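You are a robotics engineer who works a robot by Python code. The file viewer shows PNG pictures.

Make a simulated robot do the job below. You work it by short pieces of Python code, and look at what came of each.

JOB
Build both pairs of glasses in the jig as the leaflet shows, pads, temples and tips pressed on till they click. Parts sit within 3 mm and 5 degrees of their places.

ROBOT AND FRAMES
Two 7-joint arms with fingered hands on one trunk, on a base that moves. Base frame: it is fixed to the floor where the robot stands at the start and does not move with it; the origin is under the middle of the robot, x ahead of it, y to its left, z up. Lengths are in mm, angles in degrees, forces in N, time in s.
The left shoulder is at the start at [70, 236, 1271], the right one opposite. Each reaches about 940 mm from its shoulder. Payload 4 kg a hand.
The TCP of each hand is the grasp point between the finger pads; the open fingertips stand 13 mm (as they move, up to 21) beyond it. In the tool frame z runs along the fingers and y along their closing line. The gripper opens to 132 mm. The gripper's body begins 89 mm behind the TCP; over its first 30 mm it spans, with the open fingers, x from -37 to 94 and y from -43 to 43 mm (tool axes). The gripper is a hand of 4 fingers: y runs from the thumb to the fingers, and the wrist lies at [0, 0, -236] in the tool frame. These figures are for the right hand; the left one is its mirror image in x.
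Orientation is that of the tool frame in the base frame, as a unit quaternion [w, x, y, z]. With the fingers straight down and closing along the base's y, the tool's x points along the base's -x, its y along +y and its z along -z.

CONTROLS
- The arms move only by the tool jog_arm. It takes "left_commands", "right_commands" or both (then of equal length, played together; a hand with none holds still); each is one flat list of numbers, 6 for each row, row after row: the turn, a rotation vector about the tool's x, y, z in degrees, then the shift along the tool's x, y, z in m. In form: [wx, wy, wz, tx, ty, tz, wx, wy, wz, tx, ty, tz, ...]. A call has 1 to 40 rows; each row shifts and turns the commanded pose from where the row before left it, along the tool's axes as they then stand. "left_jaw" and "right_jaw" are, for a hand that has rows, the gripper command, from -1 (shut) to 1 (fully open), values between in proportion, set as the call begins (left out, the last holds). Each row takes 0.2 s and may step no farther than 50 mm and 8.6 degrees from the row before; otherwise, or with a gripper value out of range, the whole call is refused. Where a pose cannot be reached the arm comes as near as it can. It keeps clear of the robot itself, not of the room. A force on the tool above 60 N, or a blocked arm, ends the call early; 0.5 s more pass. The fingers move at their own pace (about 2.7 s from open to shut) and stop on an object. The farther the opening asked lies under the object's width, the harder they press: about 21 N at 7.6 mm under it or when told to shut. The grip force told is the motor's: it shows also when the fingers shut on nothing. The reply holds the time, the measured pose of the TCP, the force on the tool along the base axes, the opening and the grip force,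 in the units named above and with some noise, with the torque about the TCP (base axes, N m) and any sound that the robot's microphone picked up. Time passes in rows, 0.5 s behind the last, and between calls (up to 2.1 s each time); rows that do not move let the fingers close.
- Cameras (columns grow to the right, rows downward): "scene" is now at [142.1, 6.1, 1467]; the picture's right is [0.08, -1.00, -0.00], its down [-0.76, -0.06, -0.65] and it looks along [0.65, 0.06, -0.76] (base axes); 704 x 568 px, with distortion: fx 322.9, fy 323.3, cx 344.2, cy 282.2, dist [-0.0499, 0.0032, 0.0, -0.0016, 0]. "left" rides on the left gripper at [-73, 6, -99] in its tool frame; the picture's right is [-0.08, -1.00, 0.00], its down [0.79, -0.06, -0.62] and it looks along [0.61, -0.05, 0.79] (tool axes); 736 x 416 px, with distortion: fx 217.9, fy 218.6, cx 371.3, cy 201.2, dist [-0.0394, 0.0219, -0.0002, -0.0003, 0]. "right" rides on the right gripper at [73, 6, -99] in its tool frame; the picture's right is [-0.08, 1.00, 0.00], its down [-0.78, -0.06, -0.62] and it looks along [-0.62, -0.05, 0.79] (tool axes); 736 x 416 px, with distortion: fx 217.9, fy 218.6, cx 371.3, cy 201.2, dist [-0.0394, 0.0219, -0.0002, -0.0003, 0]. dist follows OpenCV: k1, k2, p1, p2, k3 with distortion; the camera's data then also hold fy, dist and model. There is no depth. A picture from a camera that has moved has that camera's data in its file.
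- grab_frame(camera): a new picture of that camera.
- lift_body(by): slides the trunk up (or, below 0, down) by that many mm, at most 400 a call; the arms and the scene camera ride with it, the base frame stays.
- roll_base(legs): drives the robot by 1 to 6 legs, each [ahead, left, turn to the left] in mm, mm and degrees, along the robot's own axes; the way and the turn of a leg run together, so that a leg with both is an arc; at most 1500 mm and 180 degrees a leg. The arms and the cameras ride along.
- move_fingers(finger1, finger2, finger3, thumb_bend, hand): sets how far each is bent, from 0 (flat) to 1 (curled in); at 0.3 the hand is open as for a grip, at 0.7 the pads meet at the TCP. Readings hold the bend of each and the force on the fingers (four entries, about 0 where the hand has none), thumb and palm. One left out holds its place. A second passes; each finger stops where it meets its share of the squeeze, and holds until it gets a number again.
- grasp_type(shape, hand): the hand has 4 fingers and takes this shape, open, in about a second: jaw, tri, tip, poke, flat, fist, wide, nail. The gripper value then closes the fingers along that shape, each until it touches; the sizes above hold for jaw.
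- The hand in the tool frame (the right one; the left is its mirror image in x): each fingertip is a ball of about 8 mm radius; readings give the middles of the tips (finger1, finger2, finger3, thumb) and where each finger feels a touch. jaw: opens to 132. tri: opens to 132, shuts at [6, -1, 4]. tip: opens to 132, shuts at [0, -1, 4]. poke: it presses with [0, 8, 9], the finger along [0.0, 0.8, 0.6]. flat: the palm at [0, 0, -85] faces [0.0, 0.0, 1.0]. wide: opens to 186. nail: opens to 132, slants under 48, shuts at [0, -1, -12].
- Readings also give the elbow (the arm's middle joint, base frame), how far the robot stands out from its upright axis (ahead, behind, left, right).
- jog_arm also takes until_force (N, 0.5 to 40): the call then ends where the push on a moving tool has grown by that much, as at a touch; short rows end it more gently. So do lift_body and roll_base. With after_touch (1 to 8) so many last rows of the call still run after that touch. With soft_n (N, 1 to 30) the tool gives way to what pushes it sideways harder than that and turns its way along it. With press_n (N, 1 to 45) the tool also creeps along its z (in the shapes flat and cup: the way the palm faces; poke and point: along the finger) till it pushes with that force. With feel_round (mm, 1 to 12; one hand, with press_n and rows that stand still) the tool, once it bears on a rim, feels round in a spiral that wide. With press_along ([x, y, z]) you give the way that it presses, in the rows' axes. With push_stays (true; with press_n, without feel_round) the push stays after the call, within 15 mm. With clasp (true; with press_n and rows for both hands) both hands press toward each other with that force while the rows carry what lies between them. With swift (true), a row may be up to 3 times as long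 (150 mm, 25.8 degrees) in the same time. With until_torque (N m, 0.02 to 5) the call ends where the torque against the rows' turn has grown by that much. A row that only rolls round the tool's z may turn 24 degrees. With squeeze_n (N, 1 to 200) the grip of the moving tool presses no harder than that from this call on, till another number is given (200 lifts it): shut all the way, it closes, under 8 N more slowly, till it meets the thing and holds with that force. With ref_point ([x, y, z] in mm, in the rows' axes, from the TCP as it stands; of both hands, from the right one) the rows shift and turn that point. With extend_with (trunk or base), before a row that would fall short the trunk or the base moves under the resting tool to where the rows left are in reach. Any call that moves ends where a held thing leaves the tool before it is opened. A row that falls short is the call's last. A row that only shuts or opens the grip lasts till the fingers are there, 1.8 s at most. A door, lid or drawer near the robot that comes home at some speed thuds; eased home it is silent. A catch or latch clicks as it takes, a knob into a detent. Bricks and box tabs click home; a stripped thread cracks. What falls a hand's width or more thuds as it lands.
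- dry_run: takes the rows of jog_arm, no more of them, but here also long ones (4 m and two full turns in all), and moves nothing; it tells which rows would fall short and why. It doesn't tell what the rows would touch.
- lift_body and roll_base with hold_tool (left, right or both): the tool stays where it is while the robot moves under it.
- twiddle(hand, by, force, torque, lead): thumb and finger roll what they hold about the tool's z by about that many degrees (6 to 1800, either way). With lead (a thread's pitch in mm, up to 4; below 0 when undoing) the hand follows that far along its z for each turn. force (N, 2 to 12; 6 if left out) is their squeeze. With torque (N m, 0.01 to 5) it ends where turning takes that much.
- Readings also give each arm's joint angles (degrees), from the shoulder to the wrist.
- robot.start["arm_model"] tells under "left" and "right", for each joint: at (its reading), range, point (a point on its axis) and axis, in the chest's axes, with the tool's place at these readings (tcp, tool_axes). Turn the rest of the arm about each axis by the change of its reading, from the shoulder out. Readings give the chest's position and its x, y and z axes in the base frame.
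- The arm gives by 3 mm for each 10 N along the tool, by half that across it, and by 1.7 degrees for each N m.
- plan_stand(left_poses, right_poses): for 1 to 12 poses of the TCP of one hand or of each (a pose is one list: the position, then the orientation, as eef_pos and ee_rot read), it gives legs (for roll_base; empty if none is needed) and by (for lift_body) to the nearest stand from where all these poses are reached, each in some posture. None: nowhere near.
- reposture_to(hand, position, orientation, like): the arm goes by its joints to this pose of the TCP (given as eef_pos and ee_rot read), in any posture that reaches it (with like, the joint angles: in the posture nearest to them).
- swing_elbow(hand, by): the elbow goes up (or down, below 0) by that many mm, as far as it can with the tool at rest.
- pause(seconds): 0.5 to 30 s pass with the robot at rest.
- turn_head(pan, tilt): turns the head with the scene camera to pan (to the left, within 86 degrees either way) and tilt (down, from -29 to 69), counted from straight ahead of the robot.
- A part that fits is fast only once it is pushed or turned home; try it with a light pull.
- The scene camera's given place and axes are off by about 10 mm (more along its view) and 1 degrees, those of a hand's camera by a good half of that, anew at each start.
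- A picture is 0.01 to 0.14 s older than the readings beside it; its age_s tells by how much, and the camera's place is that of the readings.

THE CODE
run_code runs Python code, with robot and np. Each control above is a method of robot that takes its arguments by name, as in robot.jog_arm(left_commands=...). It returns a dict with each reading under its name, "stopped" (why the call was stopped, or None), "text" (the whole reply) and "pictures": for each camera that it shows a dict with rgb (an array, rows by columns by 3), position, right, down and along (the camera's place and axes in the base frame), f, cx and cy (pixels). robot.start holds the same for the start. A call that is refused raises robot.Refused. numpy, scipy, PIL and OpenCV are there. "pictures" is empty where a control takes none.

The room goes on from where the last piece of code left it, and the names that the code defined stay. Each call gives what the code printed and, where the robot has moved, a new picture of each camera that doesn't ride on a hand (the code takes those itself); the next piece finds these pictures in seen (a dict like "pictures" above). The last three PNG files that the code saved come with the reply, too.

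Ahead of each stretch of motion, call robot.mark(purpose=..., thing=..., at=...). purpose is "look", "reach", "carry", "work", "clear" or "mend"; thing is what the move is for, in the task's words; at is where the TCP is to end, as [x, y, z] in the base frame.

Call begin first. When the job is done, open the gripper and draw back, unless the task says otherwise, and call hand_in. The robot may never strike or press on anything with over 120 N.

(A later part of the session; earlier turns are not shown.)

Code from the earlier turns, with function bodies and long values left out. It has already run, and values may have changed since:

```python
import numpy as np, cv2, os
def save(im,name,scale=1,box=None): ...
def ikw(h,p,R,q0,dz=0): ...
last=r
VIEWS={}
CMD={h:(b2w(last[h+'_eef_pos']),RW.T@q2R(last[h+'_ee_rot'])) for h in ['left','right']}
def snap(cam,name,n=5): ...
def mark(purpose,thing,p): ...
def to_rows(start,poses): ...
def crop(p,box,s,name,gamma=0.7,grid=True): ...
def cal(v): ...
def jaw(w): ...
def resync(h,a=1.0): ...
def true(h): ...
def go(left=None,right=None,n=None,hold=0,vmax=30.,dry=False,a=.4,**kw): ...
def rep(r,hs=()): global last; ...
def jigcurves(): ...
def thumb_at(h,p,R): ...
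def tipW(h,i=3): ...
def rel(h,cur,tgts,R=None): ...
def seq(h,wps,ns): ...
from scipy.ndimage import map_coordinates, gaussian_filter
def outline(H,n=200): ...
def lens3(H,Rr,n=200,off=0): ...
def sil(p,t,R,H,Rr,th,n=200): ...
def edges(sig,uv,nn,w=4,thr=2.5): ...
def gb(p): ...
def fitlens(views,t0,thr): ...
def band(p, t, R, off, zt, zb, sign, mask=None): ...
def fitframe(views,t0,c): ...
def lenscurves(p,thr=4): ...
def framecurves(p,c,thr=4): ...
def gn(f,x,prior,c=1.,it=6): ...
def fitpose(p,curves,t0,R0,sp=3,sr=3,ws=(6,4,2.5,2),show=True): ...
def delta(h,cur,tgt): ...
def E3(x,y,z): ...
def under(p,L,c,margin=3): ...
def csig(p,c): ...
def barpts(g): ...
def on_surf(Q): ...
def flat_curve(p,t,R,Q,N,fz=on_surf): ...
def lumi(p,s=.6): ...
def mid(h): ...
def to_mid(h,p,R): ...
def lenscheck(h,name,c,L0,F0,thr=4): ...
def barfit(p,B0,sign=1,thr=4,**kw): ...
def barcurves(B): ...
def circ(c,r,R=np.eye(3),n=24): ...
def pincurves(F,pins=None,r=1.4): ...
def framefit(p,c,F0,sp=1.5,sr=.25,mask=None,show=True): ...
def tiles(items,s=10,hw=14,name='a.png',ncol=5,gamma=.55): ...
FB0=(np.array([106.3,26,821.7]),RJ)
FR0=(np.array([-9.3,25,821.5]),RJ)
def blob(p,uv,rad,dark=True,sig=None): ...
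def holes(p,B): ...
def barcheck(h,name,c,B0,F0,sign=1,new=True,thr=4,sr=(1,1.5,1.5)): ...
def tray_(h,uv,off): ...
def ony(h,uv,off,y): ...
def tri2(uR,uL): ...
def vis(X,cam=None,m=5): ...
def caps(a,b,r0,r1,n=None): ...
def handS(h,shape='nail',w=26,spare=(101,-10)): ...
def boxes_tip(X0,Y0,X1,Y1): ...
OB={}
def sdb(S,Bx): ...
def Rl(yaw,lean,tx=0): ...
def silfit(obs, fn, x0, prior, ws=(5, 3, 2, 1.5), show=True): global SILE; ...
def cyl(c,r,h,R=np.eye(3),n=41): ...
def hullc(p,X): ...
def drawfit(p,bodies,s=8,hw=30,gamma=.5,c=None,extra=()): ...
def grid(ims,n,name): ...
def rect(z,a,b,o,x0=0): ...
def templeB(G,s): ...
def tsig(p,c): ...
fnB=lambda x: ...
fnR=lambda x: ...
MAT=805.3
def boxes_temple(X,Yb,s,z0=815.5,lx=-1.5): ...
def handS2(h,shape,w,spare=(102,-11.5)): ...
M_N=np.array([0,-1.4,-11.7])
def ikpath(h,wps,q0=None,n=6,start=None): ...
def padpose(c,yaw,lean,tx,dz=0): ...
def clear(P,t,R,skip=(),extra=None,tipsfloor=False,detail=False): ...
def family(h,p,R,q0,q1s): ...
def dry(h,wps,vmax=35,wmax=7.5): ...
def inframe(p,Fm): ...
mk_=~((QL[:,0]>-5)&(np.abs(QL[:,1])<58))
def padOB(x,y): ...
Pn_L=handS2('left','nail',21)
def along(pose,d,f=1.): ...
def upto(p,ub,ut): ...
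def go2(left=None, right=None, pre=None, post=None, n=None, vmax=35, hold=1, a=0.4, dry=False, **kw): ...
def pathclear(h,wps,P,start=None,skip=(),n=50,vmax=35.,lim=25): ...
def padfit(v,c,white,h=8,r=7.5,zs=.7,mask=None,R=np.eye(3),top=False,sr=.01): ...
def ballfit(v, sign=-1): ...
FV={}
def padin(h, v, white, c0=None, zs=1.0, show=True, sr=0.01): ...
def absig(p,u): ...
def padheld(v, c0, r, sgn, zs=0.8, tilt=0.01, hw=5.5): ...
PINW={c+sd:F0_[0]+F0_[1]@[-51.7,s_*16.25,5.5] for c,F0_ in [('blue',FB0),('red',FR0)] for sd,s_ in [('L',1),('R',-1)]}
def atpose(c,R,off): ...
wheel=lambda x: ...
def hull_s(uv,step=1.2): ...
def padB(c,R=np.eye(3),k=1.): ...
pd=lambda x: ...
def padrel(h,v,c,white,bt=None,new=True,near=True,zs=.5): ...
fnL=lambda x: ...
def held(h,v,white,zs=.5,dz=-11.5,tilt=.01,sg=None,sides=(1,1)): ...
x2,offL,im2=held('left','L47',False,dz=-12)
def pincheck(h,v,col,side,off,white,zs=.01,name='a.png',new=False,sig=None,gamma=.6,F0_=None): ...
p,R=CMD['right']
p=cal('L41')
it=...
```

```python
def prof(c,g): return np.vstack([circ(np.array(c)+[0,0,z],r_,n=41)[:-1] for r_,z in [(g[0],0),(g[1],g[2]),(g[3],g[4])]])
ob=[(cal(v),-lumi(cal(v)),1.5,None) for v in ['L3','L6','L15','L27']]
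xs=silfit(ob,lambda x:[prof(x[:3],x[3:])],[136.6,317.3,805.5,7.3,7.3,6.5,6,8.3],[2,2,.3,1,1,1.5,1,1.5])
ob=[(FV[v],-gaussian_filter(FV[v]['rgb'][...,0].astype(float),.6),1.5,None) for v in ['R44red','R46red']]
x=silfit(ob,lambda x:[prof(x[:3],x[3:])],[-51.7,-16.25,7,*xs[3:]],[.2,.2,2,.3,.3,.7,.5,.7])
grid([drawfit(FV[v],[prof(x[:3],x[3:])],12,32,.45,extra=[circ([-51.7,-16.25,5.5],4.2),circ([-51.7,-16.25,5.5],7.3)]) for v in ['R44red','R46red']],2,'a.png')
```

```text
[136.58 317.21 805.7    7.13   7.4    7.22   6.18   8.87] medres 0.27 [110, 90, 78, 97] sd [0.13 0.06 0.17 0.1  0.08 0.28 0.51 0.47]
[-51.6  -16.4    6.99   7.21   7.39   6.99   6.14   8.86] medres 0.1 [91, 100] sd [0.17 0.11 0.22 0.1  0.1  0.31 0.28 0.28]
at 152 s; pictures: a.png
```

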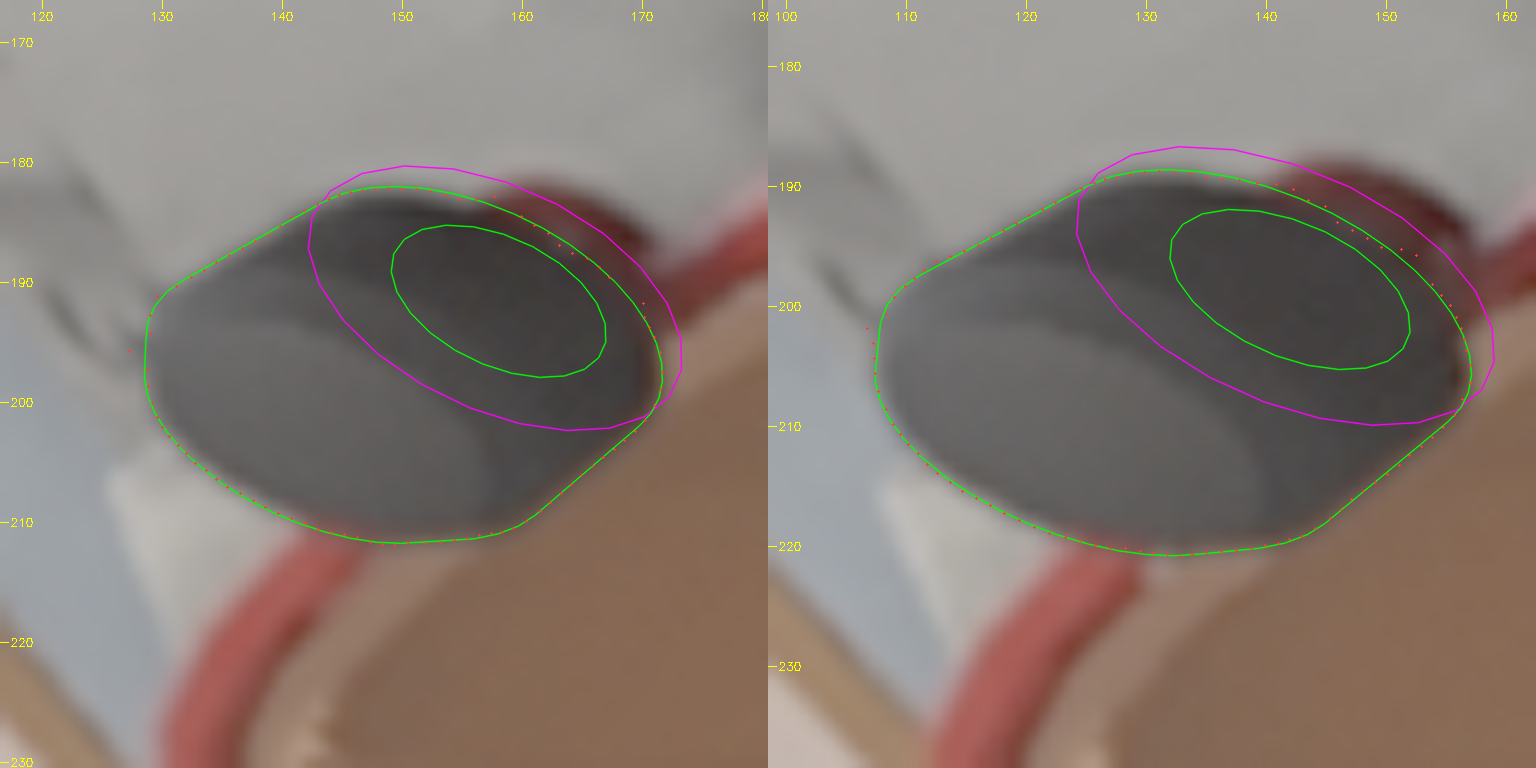

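```python
PROF=[(7.2,0),(7.4,7.0),(6.15,8.9)]
OB['padBR']=[[*(PINW['blueR'][0]+np.array([-7.3,7.3])),*(PINW['blueR'][1]+np.array([-7.3,7.3])),800,838]]
WH=np.array([81.3,-198.9,812.3])
Pf=handS2('right','nail',21);Pc=handS2('right','nail',13,(86,0))
out=[]
for yaw in [-89,-85,-81,-77,-73,-69,-65]:
    for lean in [5,10,15,20,25,30,35,40]:
        for tx in [-4,-7,-10]:
            R_=Rl(yaw,lean,tx);g=(WH+[0,0,3.6+abs(tx)*.15]-R_@M_N,R_)
            c=min([clear(Pf,g[0]+[0,0,d],R_,skip=['wheel','mat']) for d in [0,15,30]]+[clear(Pc,*g,skip=['wheel','mat'])]);m=clear({'s':Pf['spare']},*g,skip=list(OB))
            out.append((c[0],yaw,lean,tx,c[1:],m[0]))
out.sort(reverse=True)
for o in out[:25]: print(o)
save(np.hstack([crop(VIEWS['R44'],(360,310,400,350),12,None,gamma=.7),crop(VIEWS['R46'],(360,316,400,356),12,None,gamma=.7)]),'a.png')
```

```text
(3.2, -85, 5, -10, ('trayB', 'tipF'), 19.6)
(3.0, -85, 5, -7, ('trayB', 'tipF'), 13.8)
(1.9, -81, 10, -10, ('trayB', 'tipF'), 17.6)
(1.9, -81, 5, -10, ('trayB', 'tipF'), 19.6)
(1.9, -85, 10, -10, ('eW2', 'spare'), 17.6)
(1.8, -81, 15, -10, ('trayB', 'tipF'), 15.7)
(1.6, -81, 15, -7, ('trayB', 'tipF'), 9.9)
(1.5, -81, 10, -7, ('trayB', 'tipF'), 11.8)
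(1.5, -81, 5, -7, ('trayB', 'tipF'), 13.8)
(1.4, -85, 5, -4, ('eW1', 'finger'), 7.9)
(1.0, -85, 10, -7, ('eW2', 'spare'), 11.8)
(0.9, -81, 10, -4, ('eW1', 'finger'), 5.9)
(0.9, -81, 5, -4, ('trayB', 'tipF'), 7.9)
(0.6, -77, 10, -10, ('trayB', 'tipF'), 17.6)
(0.6, -77, 5, -10, ('trayB', 'tipF'), 19.6)
(0.6, -81, 15, -4, ('eW2', 'spare'), 4.0)
(0.5, -77, 20, -10, ('trayB', 'tipF'), 13.8)
(0.5, -77, 15, -10, ('trayB', 'tipF'), 15.7)
(0.2, -85, 10, -4, ('eW2', 'spare'), 5.9)
(0.1, -77, 20, -7, ('trayB', 'tipF'), 8.0)
(0.1, -77, 15, -7, ('trayB', 'tipF'), 9.9)
(0.0, -77, 10, -7, ('trayB', 'tipF'), 11.8)
(-0.1, -77, 5, -7, ('trayB', 'tipF'), 13.8)
(-0.1, -89, 5, -10, ('eW2', 'spare'), 19.6)
(-0.3, -77, 20, -4, ('trayB', 'tipF'), 2.1)
at 152 s; pictures: a.png
```

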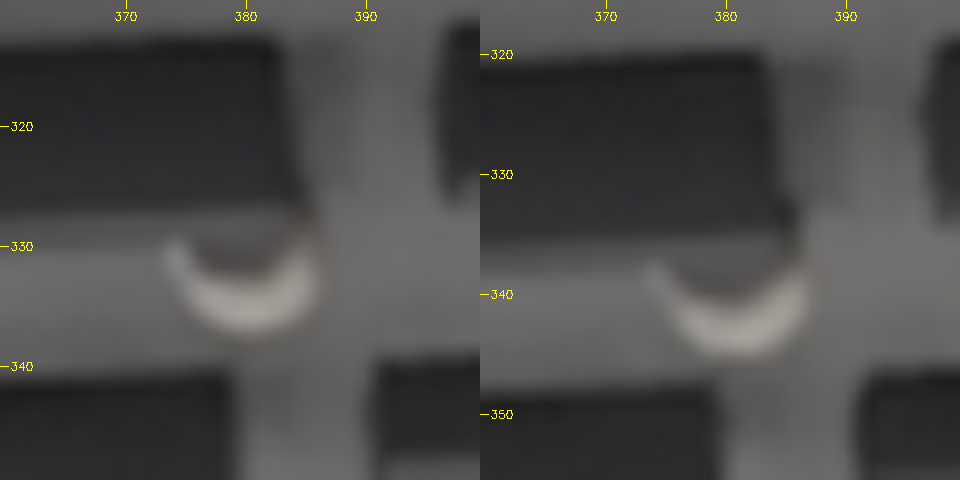

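```python
def evalg(shape,yaw,lean,tx,w=20,sp=(91,-3),c=WH):
    Pf=handS2('right',shape,w);Pc=handS2('right',shape,13,sp);m=M_N if shape=='nail' else np.array([0,-1.1,4.3]);R_=Rl(yaw,lean,tx)
    T=np.array([Pf['tipF'][0,:3],Pf['tipT'][0,:3]]);low=((T-m)@R_.T)[:,2].min();dep=(9.3 if shape=='nail' else 12.4)*np.cos(np.radians(lean))+5.5*abs(np.sin(np.radians(lean)))
    zc=MAT-.5+dep-low;g=np.array([c[0],c[1],zc])-R_@m;best={}
    for P_,d in [(Pf,0),(Pf,10),(Pf,20),(Pf,35),(Pc,0),(Pc,15),(Pc,30)]:
        for cc in clear(P_,g+[0,0,d],R_,skip=['wheel','mat'],detail=True):
            k='ear' if cc[1][0]=='e' else 'temple' if cc[1][:2]=='tB' else 'fix'+('S' if cc[2]=='spare' and P_ is Pc else '')
            if k not in best or cc[0]<best[k][0]: best[k]=(cc[0],cc[2])
    return round(zc-c[2],1),best
out=[]
for shape in ['nail','tip']:
    for yaw in [-88,-85,-82,-79,90,95,100]:
        for lean in ([0,5,10,15,20] if yaw<0 else [-10,-20,-30]):
            for tx in [-4,-8,-12]:
                e,b=evalg(shape,yaw,lean,tx);out.append((min(b.get('ear',(30,))[0],b.get('fix',(30,))[0]+4,b.get('temple',(30,))[0]),shape,yaw,lean,tx,e,b))
out.sort(key=lambda o:-o[0])
for o in [o for o in out if o[5]<6.3][:22]: print(o)
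```

```text
(7.2, 'tip', -85, 0, -4, np.float64(5.2), {'fix': (3.2, 'tipF'), 'ear': (8.5, 'spare'), 'temple': (26.6, 'spare'), 'fixS': (20.4, 'spare')})
(7.1, 'nail', -85, 0, -12, np.float64(5.0), {'fix': (3.4, 'tipF'), 'ear': (7.1, 'spare'), 'temple': (26.9, 'spare'), 'fixS': (19.6, 'spare')})
(6.8, 'tip', 90, -10, -4, np.float64(6.0), {'fix': (4.0, 'tipT'), 'ear': (6.8, 'thumb'), 'temple': (31.7, 'cam'), 'fixS': (-0.4, 'spare')})
(6.5, 'nail', -82, 0, -12, np.float64(5.0), {'fix': (2.5, 'tipF'), 'ear': (7.4, 'spare'), 'temple': (23.7, 'spare'), 'fixS': (18.9, 'spare')})
(6.5, 'nail', -82, 5, -12, np.float64(5.4), {'fix': (2.5, 'tipF'), 'ear': (8.2, 'spare'), 'temple': (26.1, 'spare'), 'fixS': (18.6, 'spare')})
(6.2, 'tip', -82, 0, -4, np.float64(5.2), {'fix': (2.2, 'tipF'), 'ear': (8.4, 'spare'), 'temple': (23.3, 'spare'), 'fixS': (19.7, 'spare')})
(6.1, 'tip', -82, 5, -4, np.float64(5.7), {'fix': (2.1, 'tipF'), 'ear': (9.2, 'spare'), 'temple': (27.4, 'spare'), 'fixS': (19.5, 'spare')})
(6.0, 'tip', -82, 10, -4, np.float64(6.0), {'fix': (2.0, 'tipF'), 'ear': (6.1, 'spare'), 'temple': (31.2, 'spare'), 'fixS': (19.3, 'spare')})
(5.7, 'nail', -82, 10, -12, np.float64(5.8), {'fix': (2.6, 'tipF'), 'ear': (5.7, 'spare'), 'temple': (28.3, 'spare'), 'fixS': (18.4, 'spare')})
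(5.7, 'nail', -79, 15, -12, np.float64(6.1), {'fix': (1.7, 'tipF'), 'ear': (5.7, 'spare'), 'temple': (26.3, 'spare'), 'fixS': (17.9, 'spare')})
(5.7, 'tip', -85, 5, -4, np.float64(5.7), {'fix': (3.1, 'tipF'), 'ear': (5.7, 'spare'), 'temple': (30.9, 'spare'), 'fixS': (20.2, 'spare')})
(5.5, 'nail', -82, 0, -8, np.float64(3.7), {'fix': (1.7, 'tipF'), 'ear': (5.5, 'finger'), 'temple': (23.9, 'spare'), 'fixS': (18.4, 'spare')})
(5.3, 'nail', -85, 0, -8, np.float64(3.7), {'fix': (2.9, 'tipF'), 'ear': (5.3, 'finger'), 'fixS': (19.0, 'spare')})
(5.3, 'nail', -82, 5, -8, np.float64(4.1), {'fix': (1.9, 'tipF'), 'ear': (5.3, 'finger'), 'temple': (26.5, 'spare'), 'fixS': (18.2, 'spare')})
(5.2, 'nail', -79, 10, -12, np.float64(5.8), {'fix': (1.7, 'tipF'), 'ear': (5.2, 'spare'), 'temple': (24.5, 'spare'), 'fixS': (18.1, 'spare')})
(5.1, 'tip', -79, 0, -4, np.float64(5.2), {'fix': (1.1, 'tipF'), 'ear': (5.1, 'spare'), 'temple': (19.8, 'spare'), 'fixS': (19.3, 'spare')})
(5.1, 'tip', -79, 5, -4, np.float64(5.7), {'fix': (1.1, 'tipF'), 'ear': (6.7, 'spare'), 'temple': (23.6, 'spare'), 'fixS': (19.1, 'spare')})
(5.1, 'tip', -79, 10, -4, np.float64(6.0), {'fix': (1.1, 'tipF'), 'ear': (8.3, 'spare'), 'temple': (27.2, 'spare'), 'fixS': (18.9, 'spare')})
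(5.0, 'nail', -85, 5, -12, np.float64(5.4), {'fix': (3.5, 'tipF'), 'ear': (5.0, 'spare'), 'fixS': (19.2, 'spare')})
(4.9, 'nail', -79, 10, -8, np.float64(4.5), {'fix': (0.9, 'tipF'), 'ear': (5.1, 'finger'), 'temple': (25.2, 'spare'), 'fixS': (17.8, 'spare')})
(4.7, 'tip', -88, 0, -4, np.float64(5.2), {'fix': (4.1, 'tipF'), 'ear': (4.7, 'spare'), 'temple': (30.0, 'spare'), 'fixS': (21.3, 'spare')})
(4.5, 'nail', -79, 5, -8, np.float64(4.1), {'fix': (0.7, 'tipF'), 'ear': (4.5, 'spare'), 'temple': (22.9, 'spare'), 'fixS': (17.9, 'spare')})
at 152 s; pictures: none, as the robot has not moved
```

```python
Pc=handS2('right','nail',13,(91,-3));Pf=handS2('right','nail',24)
out=[];q0=np.array(last['right_joint angles'])
for X in [-40,-20,0,15]:
  for Y in [-303,-295]:
    for yaw in [-100,-92,-84,-76]:
        for lean,tx in [(-35,-11),(-35,-15),(-32,-11)]:
            R_=Rl(yaw,lean,tx);g=np.array([X,Y,819.5])-R_@M_N
            c=min(clear(P_,g,R_,skip=['wheel']) for P_ in [Pc,Pf])
            out.append((c[0],X,Y,yaw,lean,tx,c[1:]))
out.sort(reverse=True)
for o in out[:14]:
    R_=Rl(*o[3:6]);q,e,m=ikw('right',np.array([o[1],o[2],819.5])-R_@M_N,R_,[95,50,-125,105,-70,-10,140]);print(o,q.round(),round(e,1),round(m))
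```

```text
(2.2, 15, -295, -92, -32, -11, ('mat', 'thumb')) [  87.   22. -125.  100.  -84.  -23.  172.] 30.3 0
(2.2, 15, -303, -84, -32, -11, ('mat', 'thumb')) [  88.   25. -126.  105.  -84.  -28.  172.] 9.5 0
(2.2, 15, -303, -92, -32, -11, ('mat', 'thumb')) [  87.   23. -125.  101.  -84.  -23.  172.] 27.2 0
(2.2, 0, -295, -92, -32, -11, ('mat', 'thumb')) [  87.   22. -126.  104.  -84.  -23.  172.] 41.1 0
(2.2, 0, -303, -84, -32, -11, ('mat', 'thumb')) [  88.   25. -127.  107.  -84.  -29.  172.] 20.4 0
(2.2, 0, -303, -92, -32, -11, ('mat', 'thumb')) [  88.   24. -126.  104.  -84.  -24.  172.] 37.9 0
(2.2, 0, -303, -100, -32, -11, ('mat', 'thumb')) [  87.   23. -124.  100.  -84.  -19.  172.] 54.2 0
(2.2, -20, -295, -92, -32, -11, ('mat', 'thumb')) [  87.   22. -127.  108.  -84.  -24.  172.] 55.6 0
(2.2, -20, -303, -84, -32, -11, ('mat', 'thumb')) [  88.   25. -128.  111.  -84.  -29.  172.] 35.3 0
(2.2, -20, -303, -92, -32, -11, ('mat', 'thumb')) [  88.   24. -127.  108.  -84.  -25.  172.] 52.4 0
(2.2, -20, -303, -100, -32, -11, ('mat', 'thumb')) [  87.   23. -125.  104.  -84.  -20.  172.] 68.0 0
(2.2, -40, -295, -92, -32, -11, ('mat', 'thumb')) [  88.   22. -128.  111.  -84.  -24.  172.] 70.4 0
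(2.2, -40, -303, -84, -32, -11, ('mat', 'thumb')) [  88.   24. -130.  115.  -84.  -30.  172.] 50.9 0
(2.2, -40, -303, -92, -32, -11, ('mat', 'thumb')) [  88.   23. -128.  112.  -84.  -25.  172.] 67.0 0
at 152 s; pictures: none, as the robot has not moved
```

```python
out=[]
for X in [8,13,18,23]:
  for Y in [-303,-296]:
    for yaw in [-20,-10,0,10]:
        for lean,tx in [(-38,-11),(-38,-14)]:
            R_=Rl(yaw,lean,tx);g=np.array([X,Y,819.5])-R_@M_N
            c=min(clear(P_,g,R_,skip=['wheel','mat']) for P_ in [Pc,Pf]);m=min(clear({k:P_[k] for k in ['spare','cam','palm']},g,R_,skip=list(OB)) for P_ in [Pf])
            R2=Rl(yaw,6,-3.5);c2=clear(handS2('right','nail',21),np.array([X-6,Y,815])-R2@M_N,R2,skip=['wheel','mat'])
            out.append((min(c[0],c2[0]),X,Y,yaw,lean,tx,c,m,c2))
out.sort(reverse=True)
for o in out[:10]:
    R_=Rl(*o[3:6]);q,e,m=ikw('right',np.array([o[1],o[2],819.5])-R_@M_N,R_,[85,50,-110,105,-60,-10,60]);print(o,q.round(),round(e,1),round(m))
for a in [(-83.5,8,-11),(-82,8,-12),(-82,8,-11),(-81,10,-12)]: print(a,evalg('nail',*a))
```

```text
(1.8, 23, -303, 10, -38, -14, (1.8, 'trayB', 'spare'), (17.0, 'mat', 'spare'), (2.3, 'trayB', 'finger')) [ 45.  77. -87. 119. -12. -24.   8.] 0.0 25
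(1.8, 8, -303, -10, -38, -11, (2.8, 'trayB', 'finger'), (11.6, 'mat', 'spare'), (1.8, 'trayB', 'finger')) [ 42.  73. -87. 125.  -8. -50.  20.] 0.0 19
(1.8, 8, -303, -10, -38, -14, (4.4, 'trayB', 'finger'), (17.0, 'mat', 'spare'), (1.8, 'trayB', 'finger')) [ 41.  74. -87. 125.  -5. -46.  20.] 0.0 19
(1.5, 18, -303, 0, -38, -11, (2.6, 'trayB', 'spare'), (11.6, 'mat', 'spare'), (1.5, 'trayB', 'finger')) [ 43.  75. -87. 122. -10. -39.  13.] 0.0 22
(1.5, 18, -303, 0, -38, -14, (5.1, 'trayB', 'spare'), (17.0, 'mat', 'spare'), (1.5, 'trayB', 'finger')) [ 43.  76. -87. 122.  -8. -35.  14.] 0.0 22
(0.2, 13, -303, -10, -38, -11, (3.6, 'trayB', 'finger'), (11.6, 'mat', 'spare'), (0.2, 'trayB', 'finger')) [ 42.  73. -87. 125.  -9. -49.  21.] 0.0 19
(0.2, 13, -303, -10, -38, -14, (5.5, 'trayB', 'finger'), (17.0, 'mat', 'spare'), (0.2, 'trayB', 'finger')) [ 41.  74. -87. 124.  -6. -46.  20.] 0.0 20
(0.0, 8, -303, -20, -38, -11, (3.1, 'trayB', 'finger'), (11.6, 'mat', 'spare'), (0.0, 'trayB', 'finger')) [ 43.  69. -88. 126. -11. -60.  31.] 0.0 18
(0.0, 8, -303, -20, -38, -14, (5.2, 'trayB', 'finger'), (17.0, 'mat', 'spare'), (0.0, 'trayB', 'finger')) [ 41.  71. -88. 126.  -6. -56.  28.] 0.0 18
(-0.5, 13, -303, 0, -38, -11, (1.5, 'trayB', 'finger'), (11.6, 'mat', 'spare'), (-0.5, 'trayB', 'finger')) [ 43.  75. -87. 123.  -9. -39.  13.] 0.0 21
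(-83.5, 8, -11) (np.float64(5.3), {'fix': (2.9, 'tipF'), 'ear': (4.8, 'spare'), 'fixS': (18.6, 'spare')})
(-82, 8, -12) (np.float64(5.7), {'fix': (2.6, 'tipF'), 'ear': (6.7, 'spare'), 'temple': (27.5, 'spare'), 'fixS': (18.5, 'spare')})
(-82, 8, -11) (np.float64(5.3), {'fix': (2.4, 'tipF'), 'ear': (6.4, 'spare'), 'temple': (27.6, 'spare'), 'fixS': (18.3, 'spare')})
(-81, 10, -12) (np.float64(5.8), {'fix': (2.3, 'tipF'), 'ear': (6.8, 'spare'), 'temple': (27.1, 'spare'), 'fixS': (18.2, 'spare')})
at 152 s; pictures: none, as the robot has not moved
```

```python
import inspect
p=snap('scene','S40')
crop(VIEWS['S40'] if 'rgb' in VIEWS['S40'] else p,[0,0,704,568],1.6,'a.png',.7,False)
for k in ['trayB','wheel','eW1','eW2','tBlueL','tBlueR','scrap']: print(k,OB[k])
```

```text
trayB [[22.5, 83.5, -185.8, -177.3, 800, 821], [-85.5, -0.5, -185.8, -177.3, 800, 826], [99.5, 119.0, -185.8, -177.3, 800, 818], [22.5, 83.5, -177.3, -169.8, 800, 823], [-85.5, -0.5, -177.3, -169.8, 800, 828], [99.5, 119.0, -177.3, -169.8, 800, 820], [22.5, 83.5, -251.3, -242.8, 800, 821], [-85.5, -0.5, -251.3, -242.8, 800, 826], [99.5, 119.0, -251.3, -242.8, 800, 818], [22.5, 83.5, -258.8, -251.3, 800, 823], [-85.5, -0.5, -258.8, -251.3, 800, 828], [99.5, 119.0, -258.8, -251.3, 800, 820]]
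wheel [[np.float64(73.79649710430083), np.float64(88.79649710430083), np.float64(-203.88712774693002), np.float64(-193.88712774693002), 800, 820.5]]
eW1 [[141.8, 154.2, -194.9, -188.1, 800, 843], [144, 152, -193.8, -189.2, 800, 849.5]]
eW2 [[141.4, 153.79999999999998, -238.70000000000002, -231.9, 800, 843], [143.6, 151.6, -237.60000000000002, -233.0, 800, 849.5]]
tBlueL [[np.float64(128.7), np.float64(144.7), np.float64(-129.70000000000002), np.float64(-122.10000000000001), np.float64(815.5), np.float64(821.5)], [np.float64(128.62035398230088), np.float64(144.62035398230088), np.float64(-129.70000000000002), np.float64(-122.10000000000001), np.float64(821.5), np.float64(827.5)], [np.float64(128.59213653603032), np.float64(144.48927939317318), np.float64(-128.68285714285716), np.float64(-123.48285714285716), np.float64(827.5), np.float64(833.5)], [np.float64(128.82106194690266), np.float64(144.10106194690263), np.float64(-128.95714285714286), np.float64(-123.75714285714287), np.float64(833.5), np.float64(839.5)], [np.float64(129.04998735777497), np.float64(143.71284450063212), np.float64(-129.23142857142858), np.float64(-124.03142857142858), np.float64(839.5), np.float64(845.5)], [np.float64(129.27891276864727), np.float64(143.32462705436154), np.float64(-129.5057142857143), np.float64(-124.3057142857143), np.float64(845.5), np.float64(851.5)], [np.float64(129.50783817951958), np.float64(142.93640960809103), np.float64(-129.78), np.float64(-124.58000000000001), np.float64(851.5), np.float64(857.5)], [np.float64(129.7367635903919), np.float64(142.54819216182045), np.float64(-130.05428571428573), np.float64(-124.85428571428572), np.float64(857.5), np.float64(863.5)], [np.float64(129.91864581189543), np.float64(142.2070179049187), np.float64(-130.49534883720932), np.float64(-125.29534883720932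), np.float64(863.5), np.float64(869.5)], [np.float64(130.00644165466144), np.float64(141.95993002675448), np.float64(-130.96976744186045), np.float64(-125.76976744186047), np.float64(869.5), np.float64(875.5)], [np.float64(130.09423749742743), np.float64(141.71284214859023), np.float64(-131.44418604651162), np.float64(-126.24418604651163), np.float64(875.5), np.float64(881.5)], [np.float64(130.18203334019344), np.float64(141.465754270426), np.float64(-131.91860465116278), np.float64(-126.71860465116279), np.float64(881.5), np.float64(887.5)], [np.float64(130.26982918295946), np.float64(141.21866639226178), np.float64(-132.39302325581394), np.float64(-127.19302325581396), np.float64(887.5), np.float64(893.5)], [np.float64(130.35762502572544), np.float64(140.97157851409753), np.float64(-132.8674418604651), np.float64(-127.66744186046512), np.float64(893.5), np.float64(899.5)], [np.float64(130.44542086849145), np.float64(140.7244906359333), np.float64(-133.34186046511627), np.float64(-128.14186046511628), np.float64(899.5), np.float64(905.5)], [np.float64(132.20530973451326), np.float64(138.8053097345133), np.float64(-132.1), np.float64(-129.70000000000002), np.float64(905.5), np.float64(911.5)], [np.float64(132.12566371681413), np.float64(138.72566371681415), np.float64(-132.1), np.float64(-129.70000000000002), np.float64(911.5), np.float64(917.5)], [np.float64(132.04601769911503), np.float64(138.64601769911505), np.float64(-132.1), np.float64(-129.70000000000002), np.float64(917.5), np.float64(923.5)], [np.float64(131.9663716814159), np.float64(138.56637168141592), np.float64(-132.1), np.float64(-129.70000000000002), np.float64(923.5), 928.5], [130.7, 142.7, -138.70000000000002, -125.9, 810.5, 822.5]]
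tBlueR [[np.float64(128.7), np.float64(144.7), np.float64(-304.8), np.float64(-297.2), np.float64(815.5), np.float64(821.5)], [np.float64(128.62035398230088), np.float64(144.62035398230088), np.float64(-304.8), np.float64(-297.2), np.float64(821.5), np.float64(827.5)], [np.float64(128.59213653603032), np.float64(144.48927939317318), np.float64(-303.4171428571429), np.float64(-298.21714285714285), np.float64(827.5), np.float64(833.5)], [np.float64(128.82106194690266), np.float64(144.10106194690263), np.float64(-303.14285714285717), np.float64(-297.9428571428571), np.float64(833.5), np.float64(839.5)], [np.float64(129.04998735777497), np.float64(143.71284450063212), np.float64(-302.86857142857144), np.float64(-297.6685714285714), np.float64(839.5), np.float64(845.5)], [np.float64(129.27891276864727), np.float64(143.32462705436154), np.float64(-302.5942857142857), np.float64(-297.3942857142857), np.float64(845.5), np.float64(851.5)], [np.float64(129.50783817951958), np.float64(142.93640960809103), np.float64(-302.32000000000005), np.float64(-297.12), np.float64(851.5), np.float64(857.5)], [np.float64(129.7367635903919), np.float64(142.54819216182045), np.float64(-302.0457142857143), np.float64(-296.8457142857143), np.float64(857.5), np.float64(863.5)], [np.float64(129.91864581189543), np.float64(142.2070179049187), np.float64(-301.60465116279073), np.float64(-296.4046511627907), np.float64(863.5), np.float64(869.5)], [np.float64(130.00644165466144), np.float64(141.95993002675448), np.float64(-301.13023255813954), np.float64(-295.9302325581395), np.float64(869.5), np.float64(875.5)], [np.float64(130.09423749742743), np.float64(141.71284214859023), np.float64(-300.6558139534884), np.float64(-295.45581395348836), np.float64(875.5), np.float64(881.5)], [np.float64(130.18203334019344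), np.float64(141.465754270426), np.float64(-300.1813953488372), np.float64(-294.98139534883717), np.float64(881.5), np.float64(887.5)], [np.float64(130.26982918295946), np.float64(141.21866639226178), np.float64(-299.7069767441861), np.float64(-294.50697674418603), np.float64(887.5), np.float64(893.5)], [np.float64(130.35762502572544), np.float64(140.97157851409753), np.float64(-299.2325581395349), np.float64(-294.03255813953484), np.float64(893.5), np.float64(899.5)], [np.float64(130.44542086849145), np.float64(140.7244906359333), np.float64(-298.75813953488375), np.float64(-293.5581395348837), np.float64(899.5), np.float64(905.5)], [np.float64(132.20530973451326), np.float64(138.8053097345133), np.float64(-297.2), np.float64(-294.8), np.float64(905.5), np.float64(911.5)], [np.float64(132.12566371681413), np.float64(138.72566371681415), np.float64(-297.2), np.float64(-294.8), np.float64(911.5), np.float64(917.5)], [np.float64(132.04601769911503), np.float64(138.64601769911505), np.float64(-297.2), np.float64(-294.8), np.float64(917.5), np.float64(923.5)], [np.float64(131.9663716814159), np.float64(138.56637168141592), np.float64(-297.2), np.float64(-294.8), np.float64(923.5), 928.5], [130.7, 142.7, -301, -288.2, 810.5, 822.5]]
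scrap [[203, 400, -323, -58, 800, 850]]
at 152 s; pictures: a.png
```

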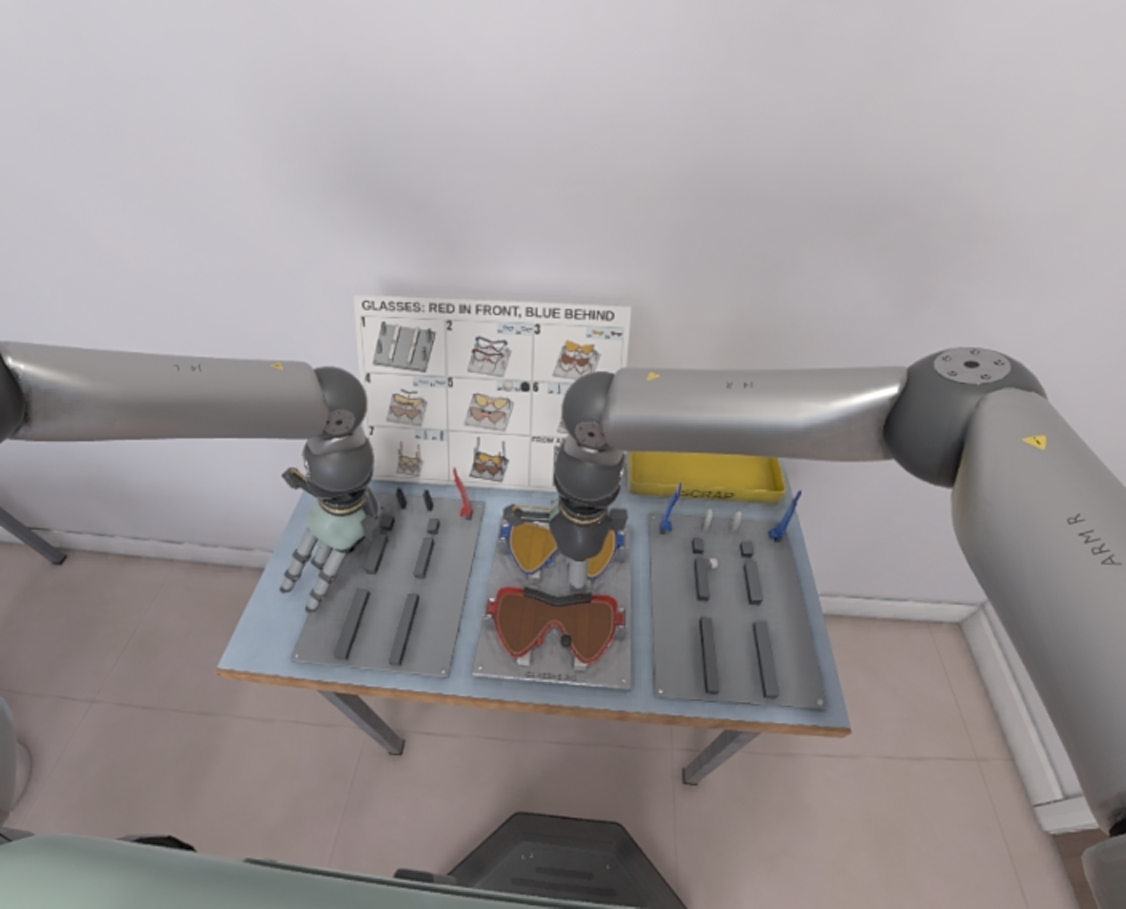

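```python
print(last['left_grip_width'],last['right_grip_width'],last['left_fingertips'],last['right_fingertips'])
print(evalg('nail',-82,9,-11.5))
Rw=Rl(-82,9,-11.5)
gW=(WH+[0,0,5.3]-Rw@M_N,Rw)
t0,R0=CMD['right']
wR=[(t0+[0,0,40],R0),(np.array([45,-45,925.]),Rl(-83,5,-6)),(np.array([50,-125,945.]),Rl(-82,7,-9)),(gW[0]+[-8,0,95],Rw),(gW[0]+[0,0,45],Rw)]
Pr=handS2('right','nail',21)
pathclear('right',wR,Pr,skip=['padBR']);ikpath('right',wR)
RLp=Rl(68,-15,-4.4)
hovL=atpose(PINW['redL']+[0,0,12],RLp,offL)
t0,R0=CMD['left']
wL=[(t0+[0,0,40],R0),(np.array([25,300,878.]),R0),(np.array([-45,80,878.]),RLp),(hovL[0]+[0,0,18],RLp),hovL]
print(hovL)
pathclear('left',wL,Pn_L);ikpath('left',wL)
print([ (k,v.shape) for k,v in Pn_L.items()])
print(clear(Pn_L,*atpose(PINW['redL']+[0,0,2],RLp,offL),detail=True))
```

```text
8.1 7.9 [[-23.2, 94.5, -4.4], [0.3, 10.8, -11.1], [22.4, 94.4, -5.8], [0.0, -15.7, -13.3]] [[22.9, 85.1, -0.2], [-0.4, 12.0, -10.4], [-22.7, 86.1, 0.2], [0.4, -15.5, -13.3]]
(np.float64(5.6), {'fix': (2.5, 'tipF'), 'ear': (6.1, 'spare'), 'temple': (28.0, 'spare'), 'fixS': (18.4, 'spare')})
right clear: {'red': (6.9, 'thumb', 0), 'blue': (7.5, 'tipT', 0)}
[ 57.   9. 869.] [-83.   -3.7   2.9] q [  87.    9. -102.   86.  -74.   -5.  160.] err 0.0 margin 10
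[ 45. -45. 925.] [-83.  -6.   5.] q [  95.   21. -102.  103.  -72.   -3.  165.] err 0.0 margin 7
[  50. -125.  945.] [-82.  -9.   7.] q [  98.   36. -103.  112.  -70.   -3.  157.] err 0.0 margin 14
[  77. -197.  902.] [-82.  -11.5   9. ] q [ 87.  47. -98. 108. -66.  -8. 140.] err 0.0 margin 18
[  85. -197.  852.] [-82.  -11.5   9. ] q [ 77.  46. -94. 102. -64. -13. 133.] err 0.0 margin 20
(array([-62.6,  41.7, 839.5]), array([[-0.4, -0.9,  0. ],
       [-0.9,  0.4,  0.3],
       [-0.3,  0.1, -1. ]]))
left clear: {'trayR': (9.8, 'thumb', 0), 'mat': (22.9, 'spare', 0), 'red': (14.8, 'thumb', 49), 'padRR': (12.7, 'tipT', 49)}
[ 50. 343. 860.] [ 65.8  -4.4 -15.1] q [  98.   45. -122.  101.  -75.  -10.  -60.] err 0.0 margin 9
[ 25. 300. 878.] [ 65.8  -4.4 -15.1] q [ 103.   41. -125.  109.  -75.   -8.  -49.] err 0.0 margin 9
[-45.  80. 878.] [ 68.   -4.4 -15. ] q [ 105.    5. -124.  112.  -70.    4.  -11.] err 0.0 margin 14
[-63.  42. 858.] [ 68.   -4.4 -15. ] q [ 102.   -1. -124.  108.  -70.    4.   -7.] err 0.0 margin 14
[-63.  42. 840.] [ 68.   -4.4 -15. ] q [  99.   -1. -124.  107.  -71.    1.   -8.] err 0.0 margin 13
[('tipF', (6, 4)), ('tipT', (5, 4)), ('finger', (19, 4)), ('thumb', (19, 4)), ('spare', (48, 4)), ('palm', (196, 4)), ('box', (24, 4)), ('cam', (21, 4)), ('wrist', (14, 4))]
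[(6.1, 'red', 'tipT'), (8.8, 'padRR', 'tipT'), (28.9, 'mat', 'spare'), (46.9, 'blue', 'thumb')]
at 152 s; pictures: none, as the robot has not moved
```

```python
mark('carry','black nose pad to the red frame (right hand on to the fallen white nose pad)',hovL[0])
r=go2(left=wL,right=wR,pre={'right':2,'left':1},vmax=25,hold=1,right_jaw=jaw(20))
d,offL2,Fm=pincheck('left','L49','red',+1,offL,False,new=True)
p=snap('right','R47');crop(p,[200,60,560,400],2.8,'b.png')
```

```text
rows {'left': 19, 'right': 18} every row is in reach
t 158.4 stopped None
  err [-0.8 -1.3 -0.8] [-0.2  0.1  0.1]
  left [-63.4  40.4 838.7] [ 67.8  -4.3 -14.9] F [ 0.2 -0.2 -0.8] w 8.1 g 2.7 ff [0.0, 2.1, 0.0, 0.0, 1.9, 0.0] q [  98.   -1. -123.  108.  -71.    0.   -7.]
    tips [  0.3  10.8 -11.1   0.  -15.7 -13.3] W [-73.8  41.2 850.1 -49.3  30.9 850.4] spare [94.5 -4.4 94.4 -5.8]
  err [-1.5  0.6 -0.5] [ 0.3 -0.1 -0.2]
  right [  83.2 -196.   851. ] [-81.7 -11.6   8.8] F [-0.4 -0.   0. ] w 20.4 g 0.1 ff [0.0, 0.1, 0.1, 0.0, 0.0, 0.0] q [  88.   44. -108.  104.  -57.  -10.  138.]
    tips [  0.2  17.6 -10.8   0.2 -21.  -11.7] W [  98.3 -195.3  865.    60.8 -200.9  858.2] spare [102.  -11.6 102.3 -11.9]
[-10.7   24.93 821.92] [-0.09  0.07 -0.08] medres 0.15 [82] sd [0.13 0.12 0.31 0.2  0.36 0.14]
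[-61.88  40.08 838.2    7.28  -0.     0.    -0.  ] medres 0.31 [50] sd [0.2  0.14 0.01 0.08 0.01 0.01 0.01]
pad-pin [ 0.5  -1.19 10.74] in tool [-0.19 -1.56  0.47] touch [None, [-0.8, 5.2, -6.3], None, [-1.0, -9.0, -3.9]]
at 158 s; pictures: scene, a.png, b.png
```

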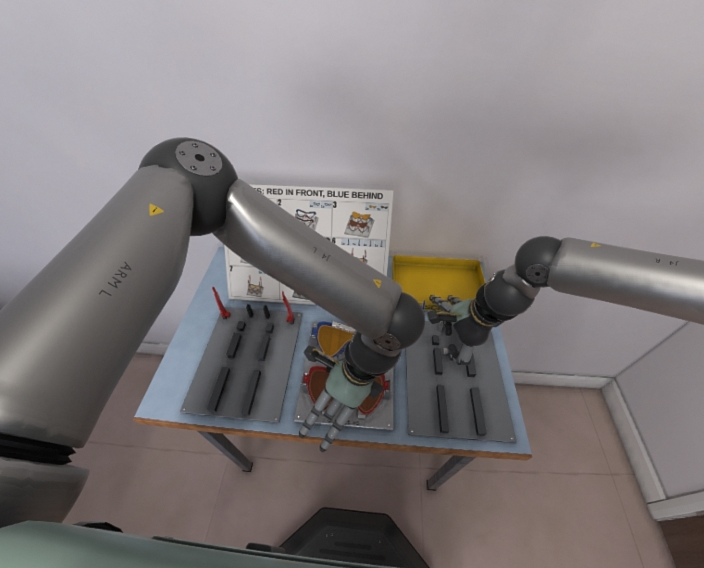

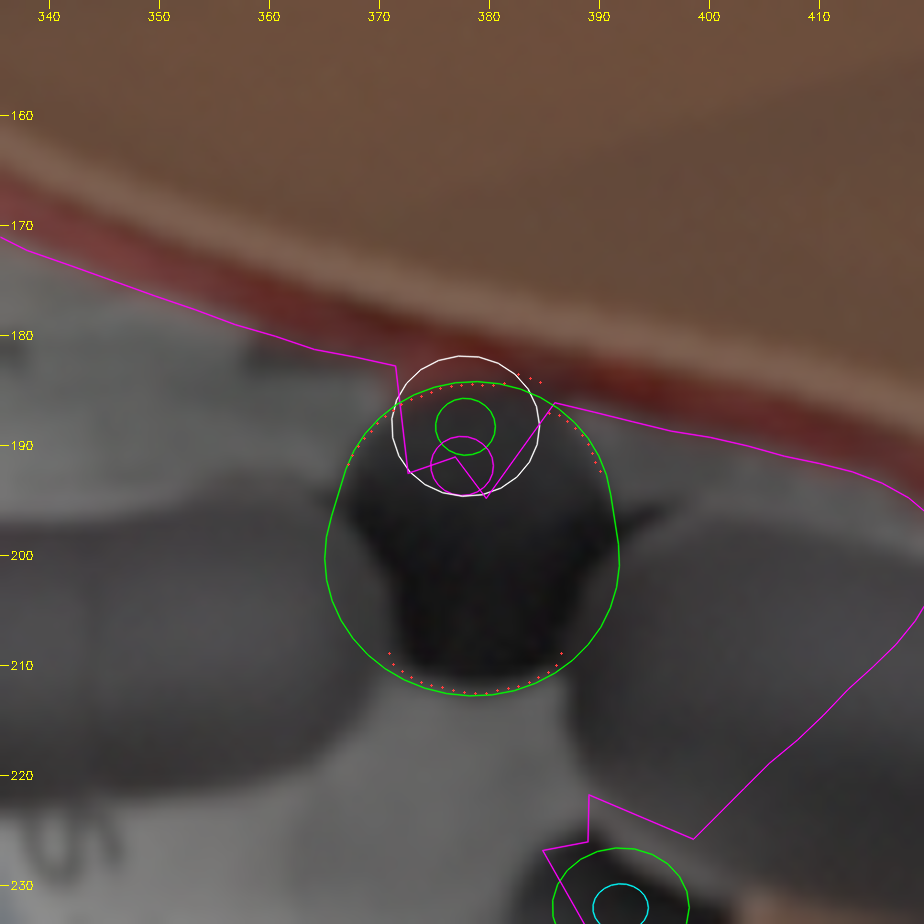

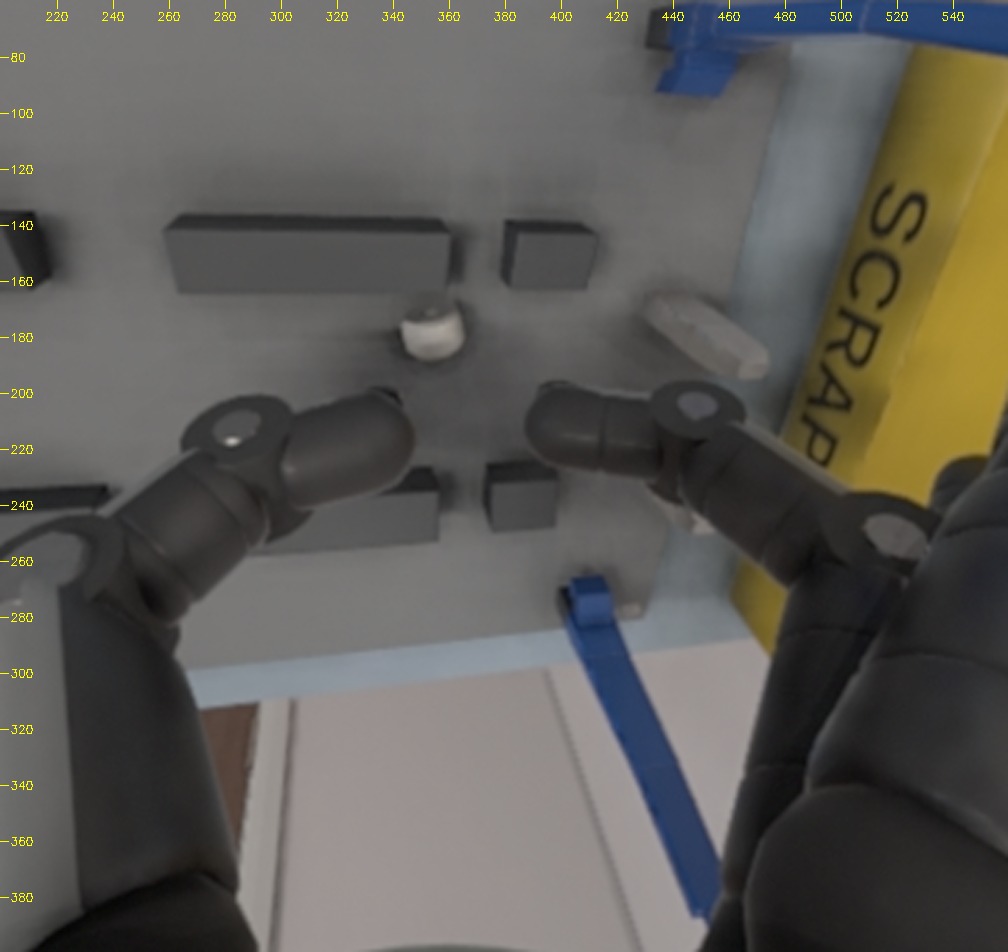

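```python
t,R=true('left');print(t,CMD['left'][0])
tg=(CMD['left'][0]+[-0.4,0.95,-2.8],CMD['left'][1])
mark('carry','black nose pad onto the red frame pin',tg[0])
r=go(left=tg,n=2,hold=1)
d,offL2,Fm=pincheck('left','L50','red',+1,offL,False,new=True)
```

```text
[-63.4  40.4 838.7] [-62.9  41.2 839.2]
t 159.1 stopped None
  err [ 1.4 -0.4 -0.4] [-0.1  0.   0. ]
  left [-61.9  41.7 836. ] [ 67.8  -4.3 -14.9] F [-0.  -0.2  0. ] M [-12.9   5.8  10. ] w 8.2 g 2.7 ff [0.0, 2.5, 0.0, 0.0, 2.0, 0.0] q [  98.   -1. -124.  107.  -71.    0.   -8.]
    tips [  0.3  10.8 -11.1   0.  -15.7 -13.3] W [-72.3  42.6 847.4 -47.8  32.3 847.6] spare [94.5 -4.4 94.4 -5.8]
[ -9.53  24.21 821.92] [-0.12  0.1  -0.06] medres 0.18 [82] sd [0.13 0.12 0.31 0.2  0.36 0.14]
[-59.8   41.47 835.5    7.38  -0.     0.     0.  ] medres 0.37 [42] sd [0.25 0.15 0.01 0.09 0.01 0.01 0.01]
pad-pin [1.41 0.95 8.02] in tool [-0.46 -2.1   0.5 ] touch [None, [-0.5, 5.4, -6.0], None, [0.5, -9.0, -4.3]]
at 159 s; pictures: scene, a.png
```

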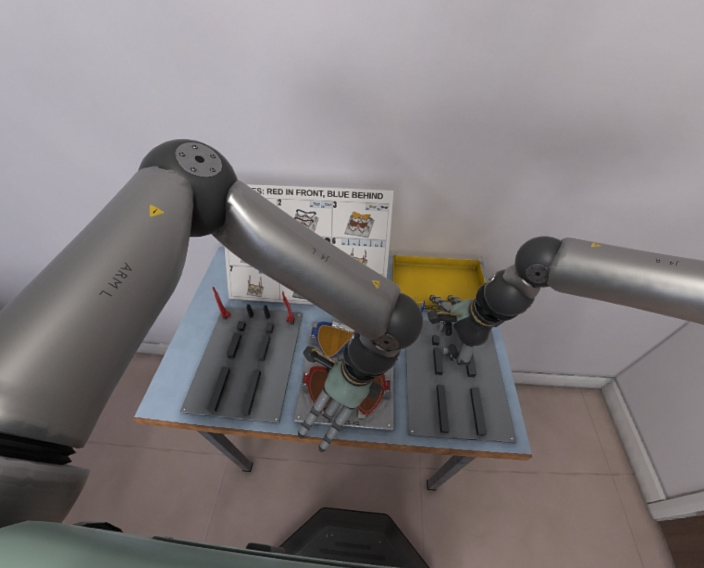

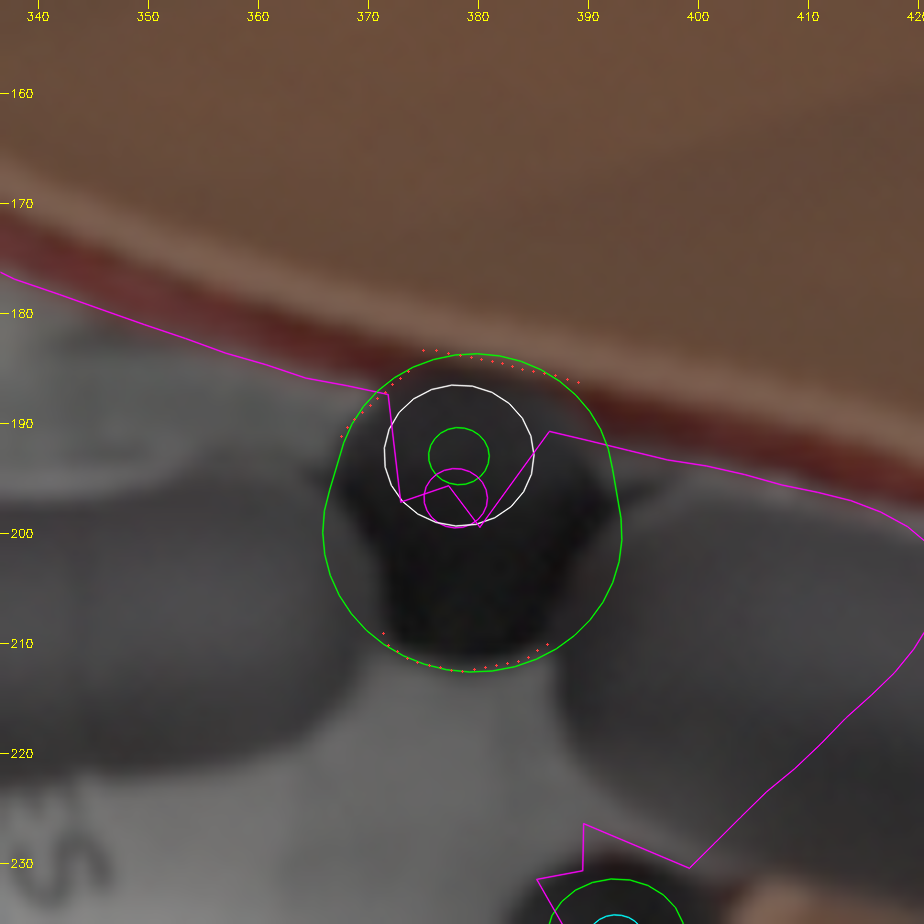

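```python
t0,R0=CMD['left']
poses=[(t0+[-0.5,-0.5,-0.4],R0),(t0+[-0.5,-0.5,-0.4],R0)]+[(t0+[-0.5,-0.5,-0.4-1.3*k],R0) for k in range(1,8)]
rows=to_rows(CMD['left'],poses)
mark('work','press black nose pad onto the red frame',poses[-1][0])
r=robot.jog_arm(left_commands=rows.ravel().tolist(),until_force=4)
rep(r,('left',));resync('left');print(r['left_finger forces'],r['left_fingertips'])
d,offL2,Fm=pincheck('left','L51','red',+1,offL,False,new=True)
```

```text
t 161.6 stopped stopped in row 9 (left hand): the force on the tool changed by as much as was asked; the commanded pose now lies on the row's line, as far along as the tool got
  left [-63.3  41.3 830.4] [ 68.   -4.4 -15.1] F [-0.1 -0.4  1.4] w 7.3 g 4.7
  >> heard: snap
[0.0, 4.7, 0.0, 0.1, 4.8, 0.1] [[-23.2, 86.9, -0.2], [-0.7, 10.9, -9.9], [23.0, 87.5, -1.0], [0.0, -15.7, -13.3]]
[ -9.98  24.46 821.87] [0.07 0.09 0.38] medres 0.16 [78] sd [0.13 0.12 0.3  0.19 0.36 0.13]
[-61.52  41.1  829.92   7.32  -0.     0.     0.  ] medres 0.38 [42] sd [0.24 0.16 0.01 0.09 0.01 0.01 0.01]
pad-pin [0.26 0.74 2.45] in tool [-0.33 -1.73  0.49] touch [None, [-2.1, 5.1, -4.7], None, [1.1, -8.3, -5.7]]
at 162 s; pictures: scene, a.png
```

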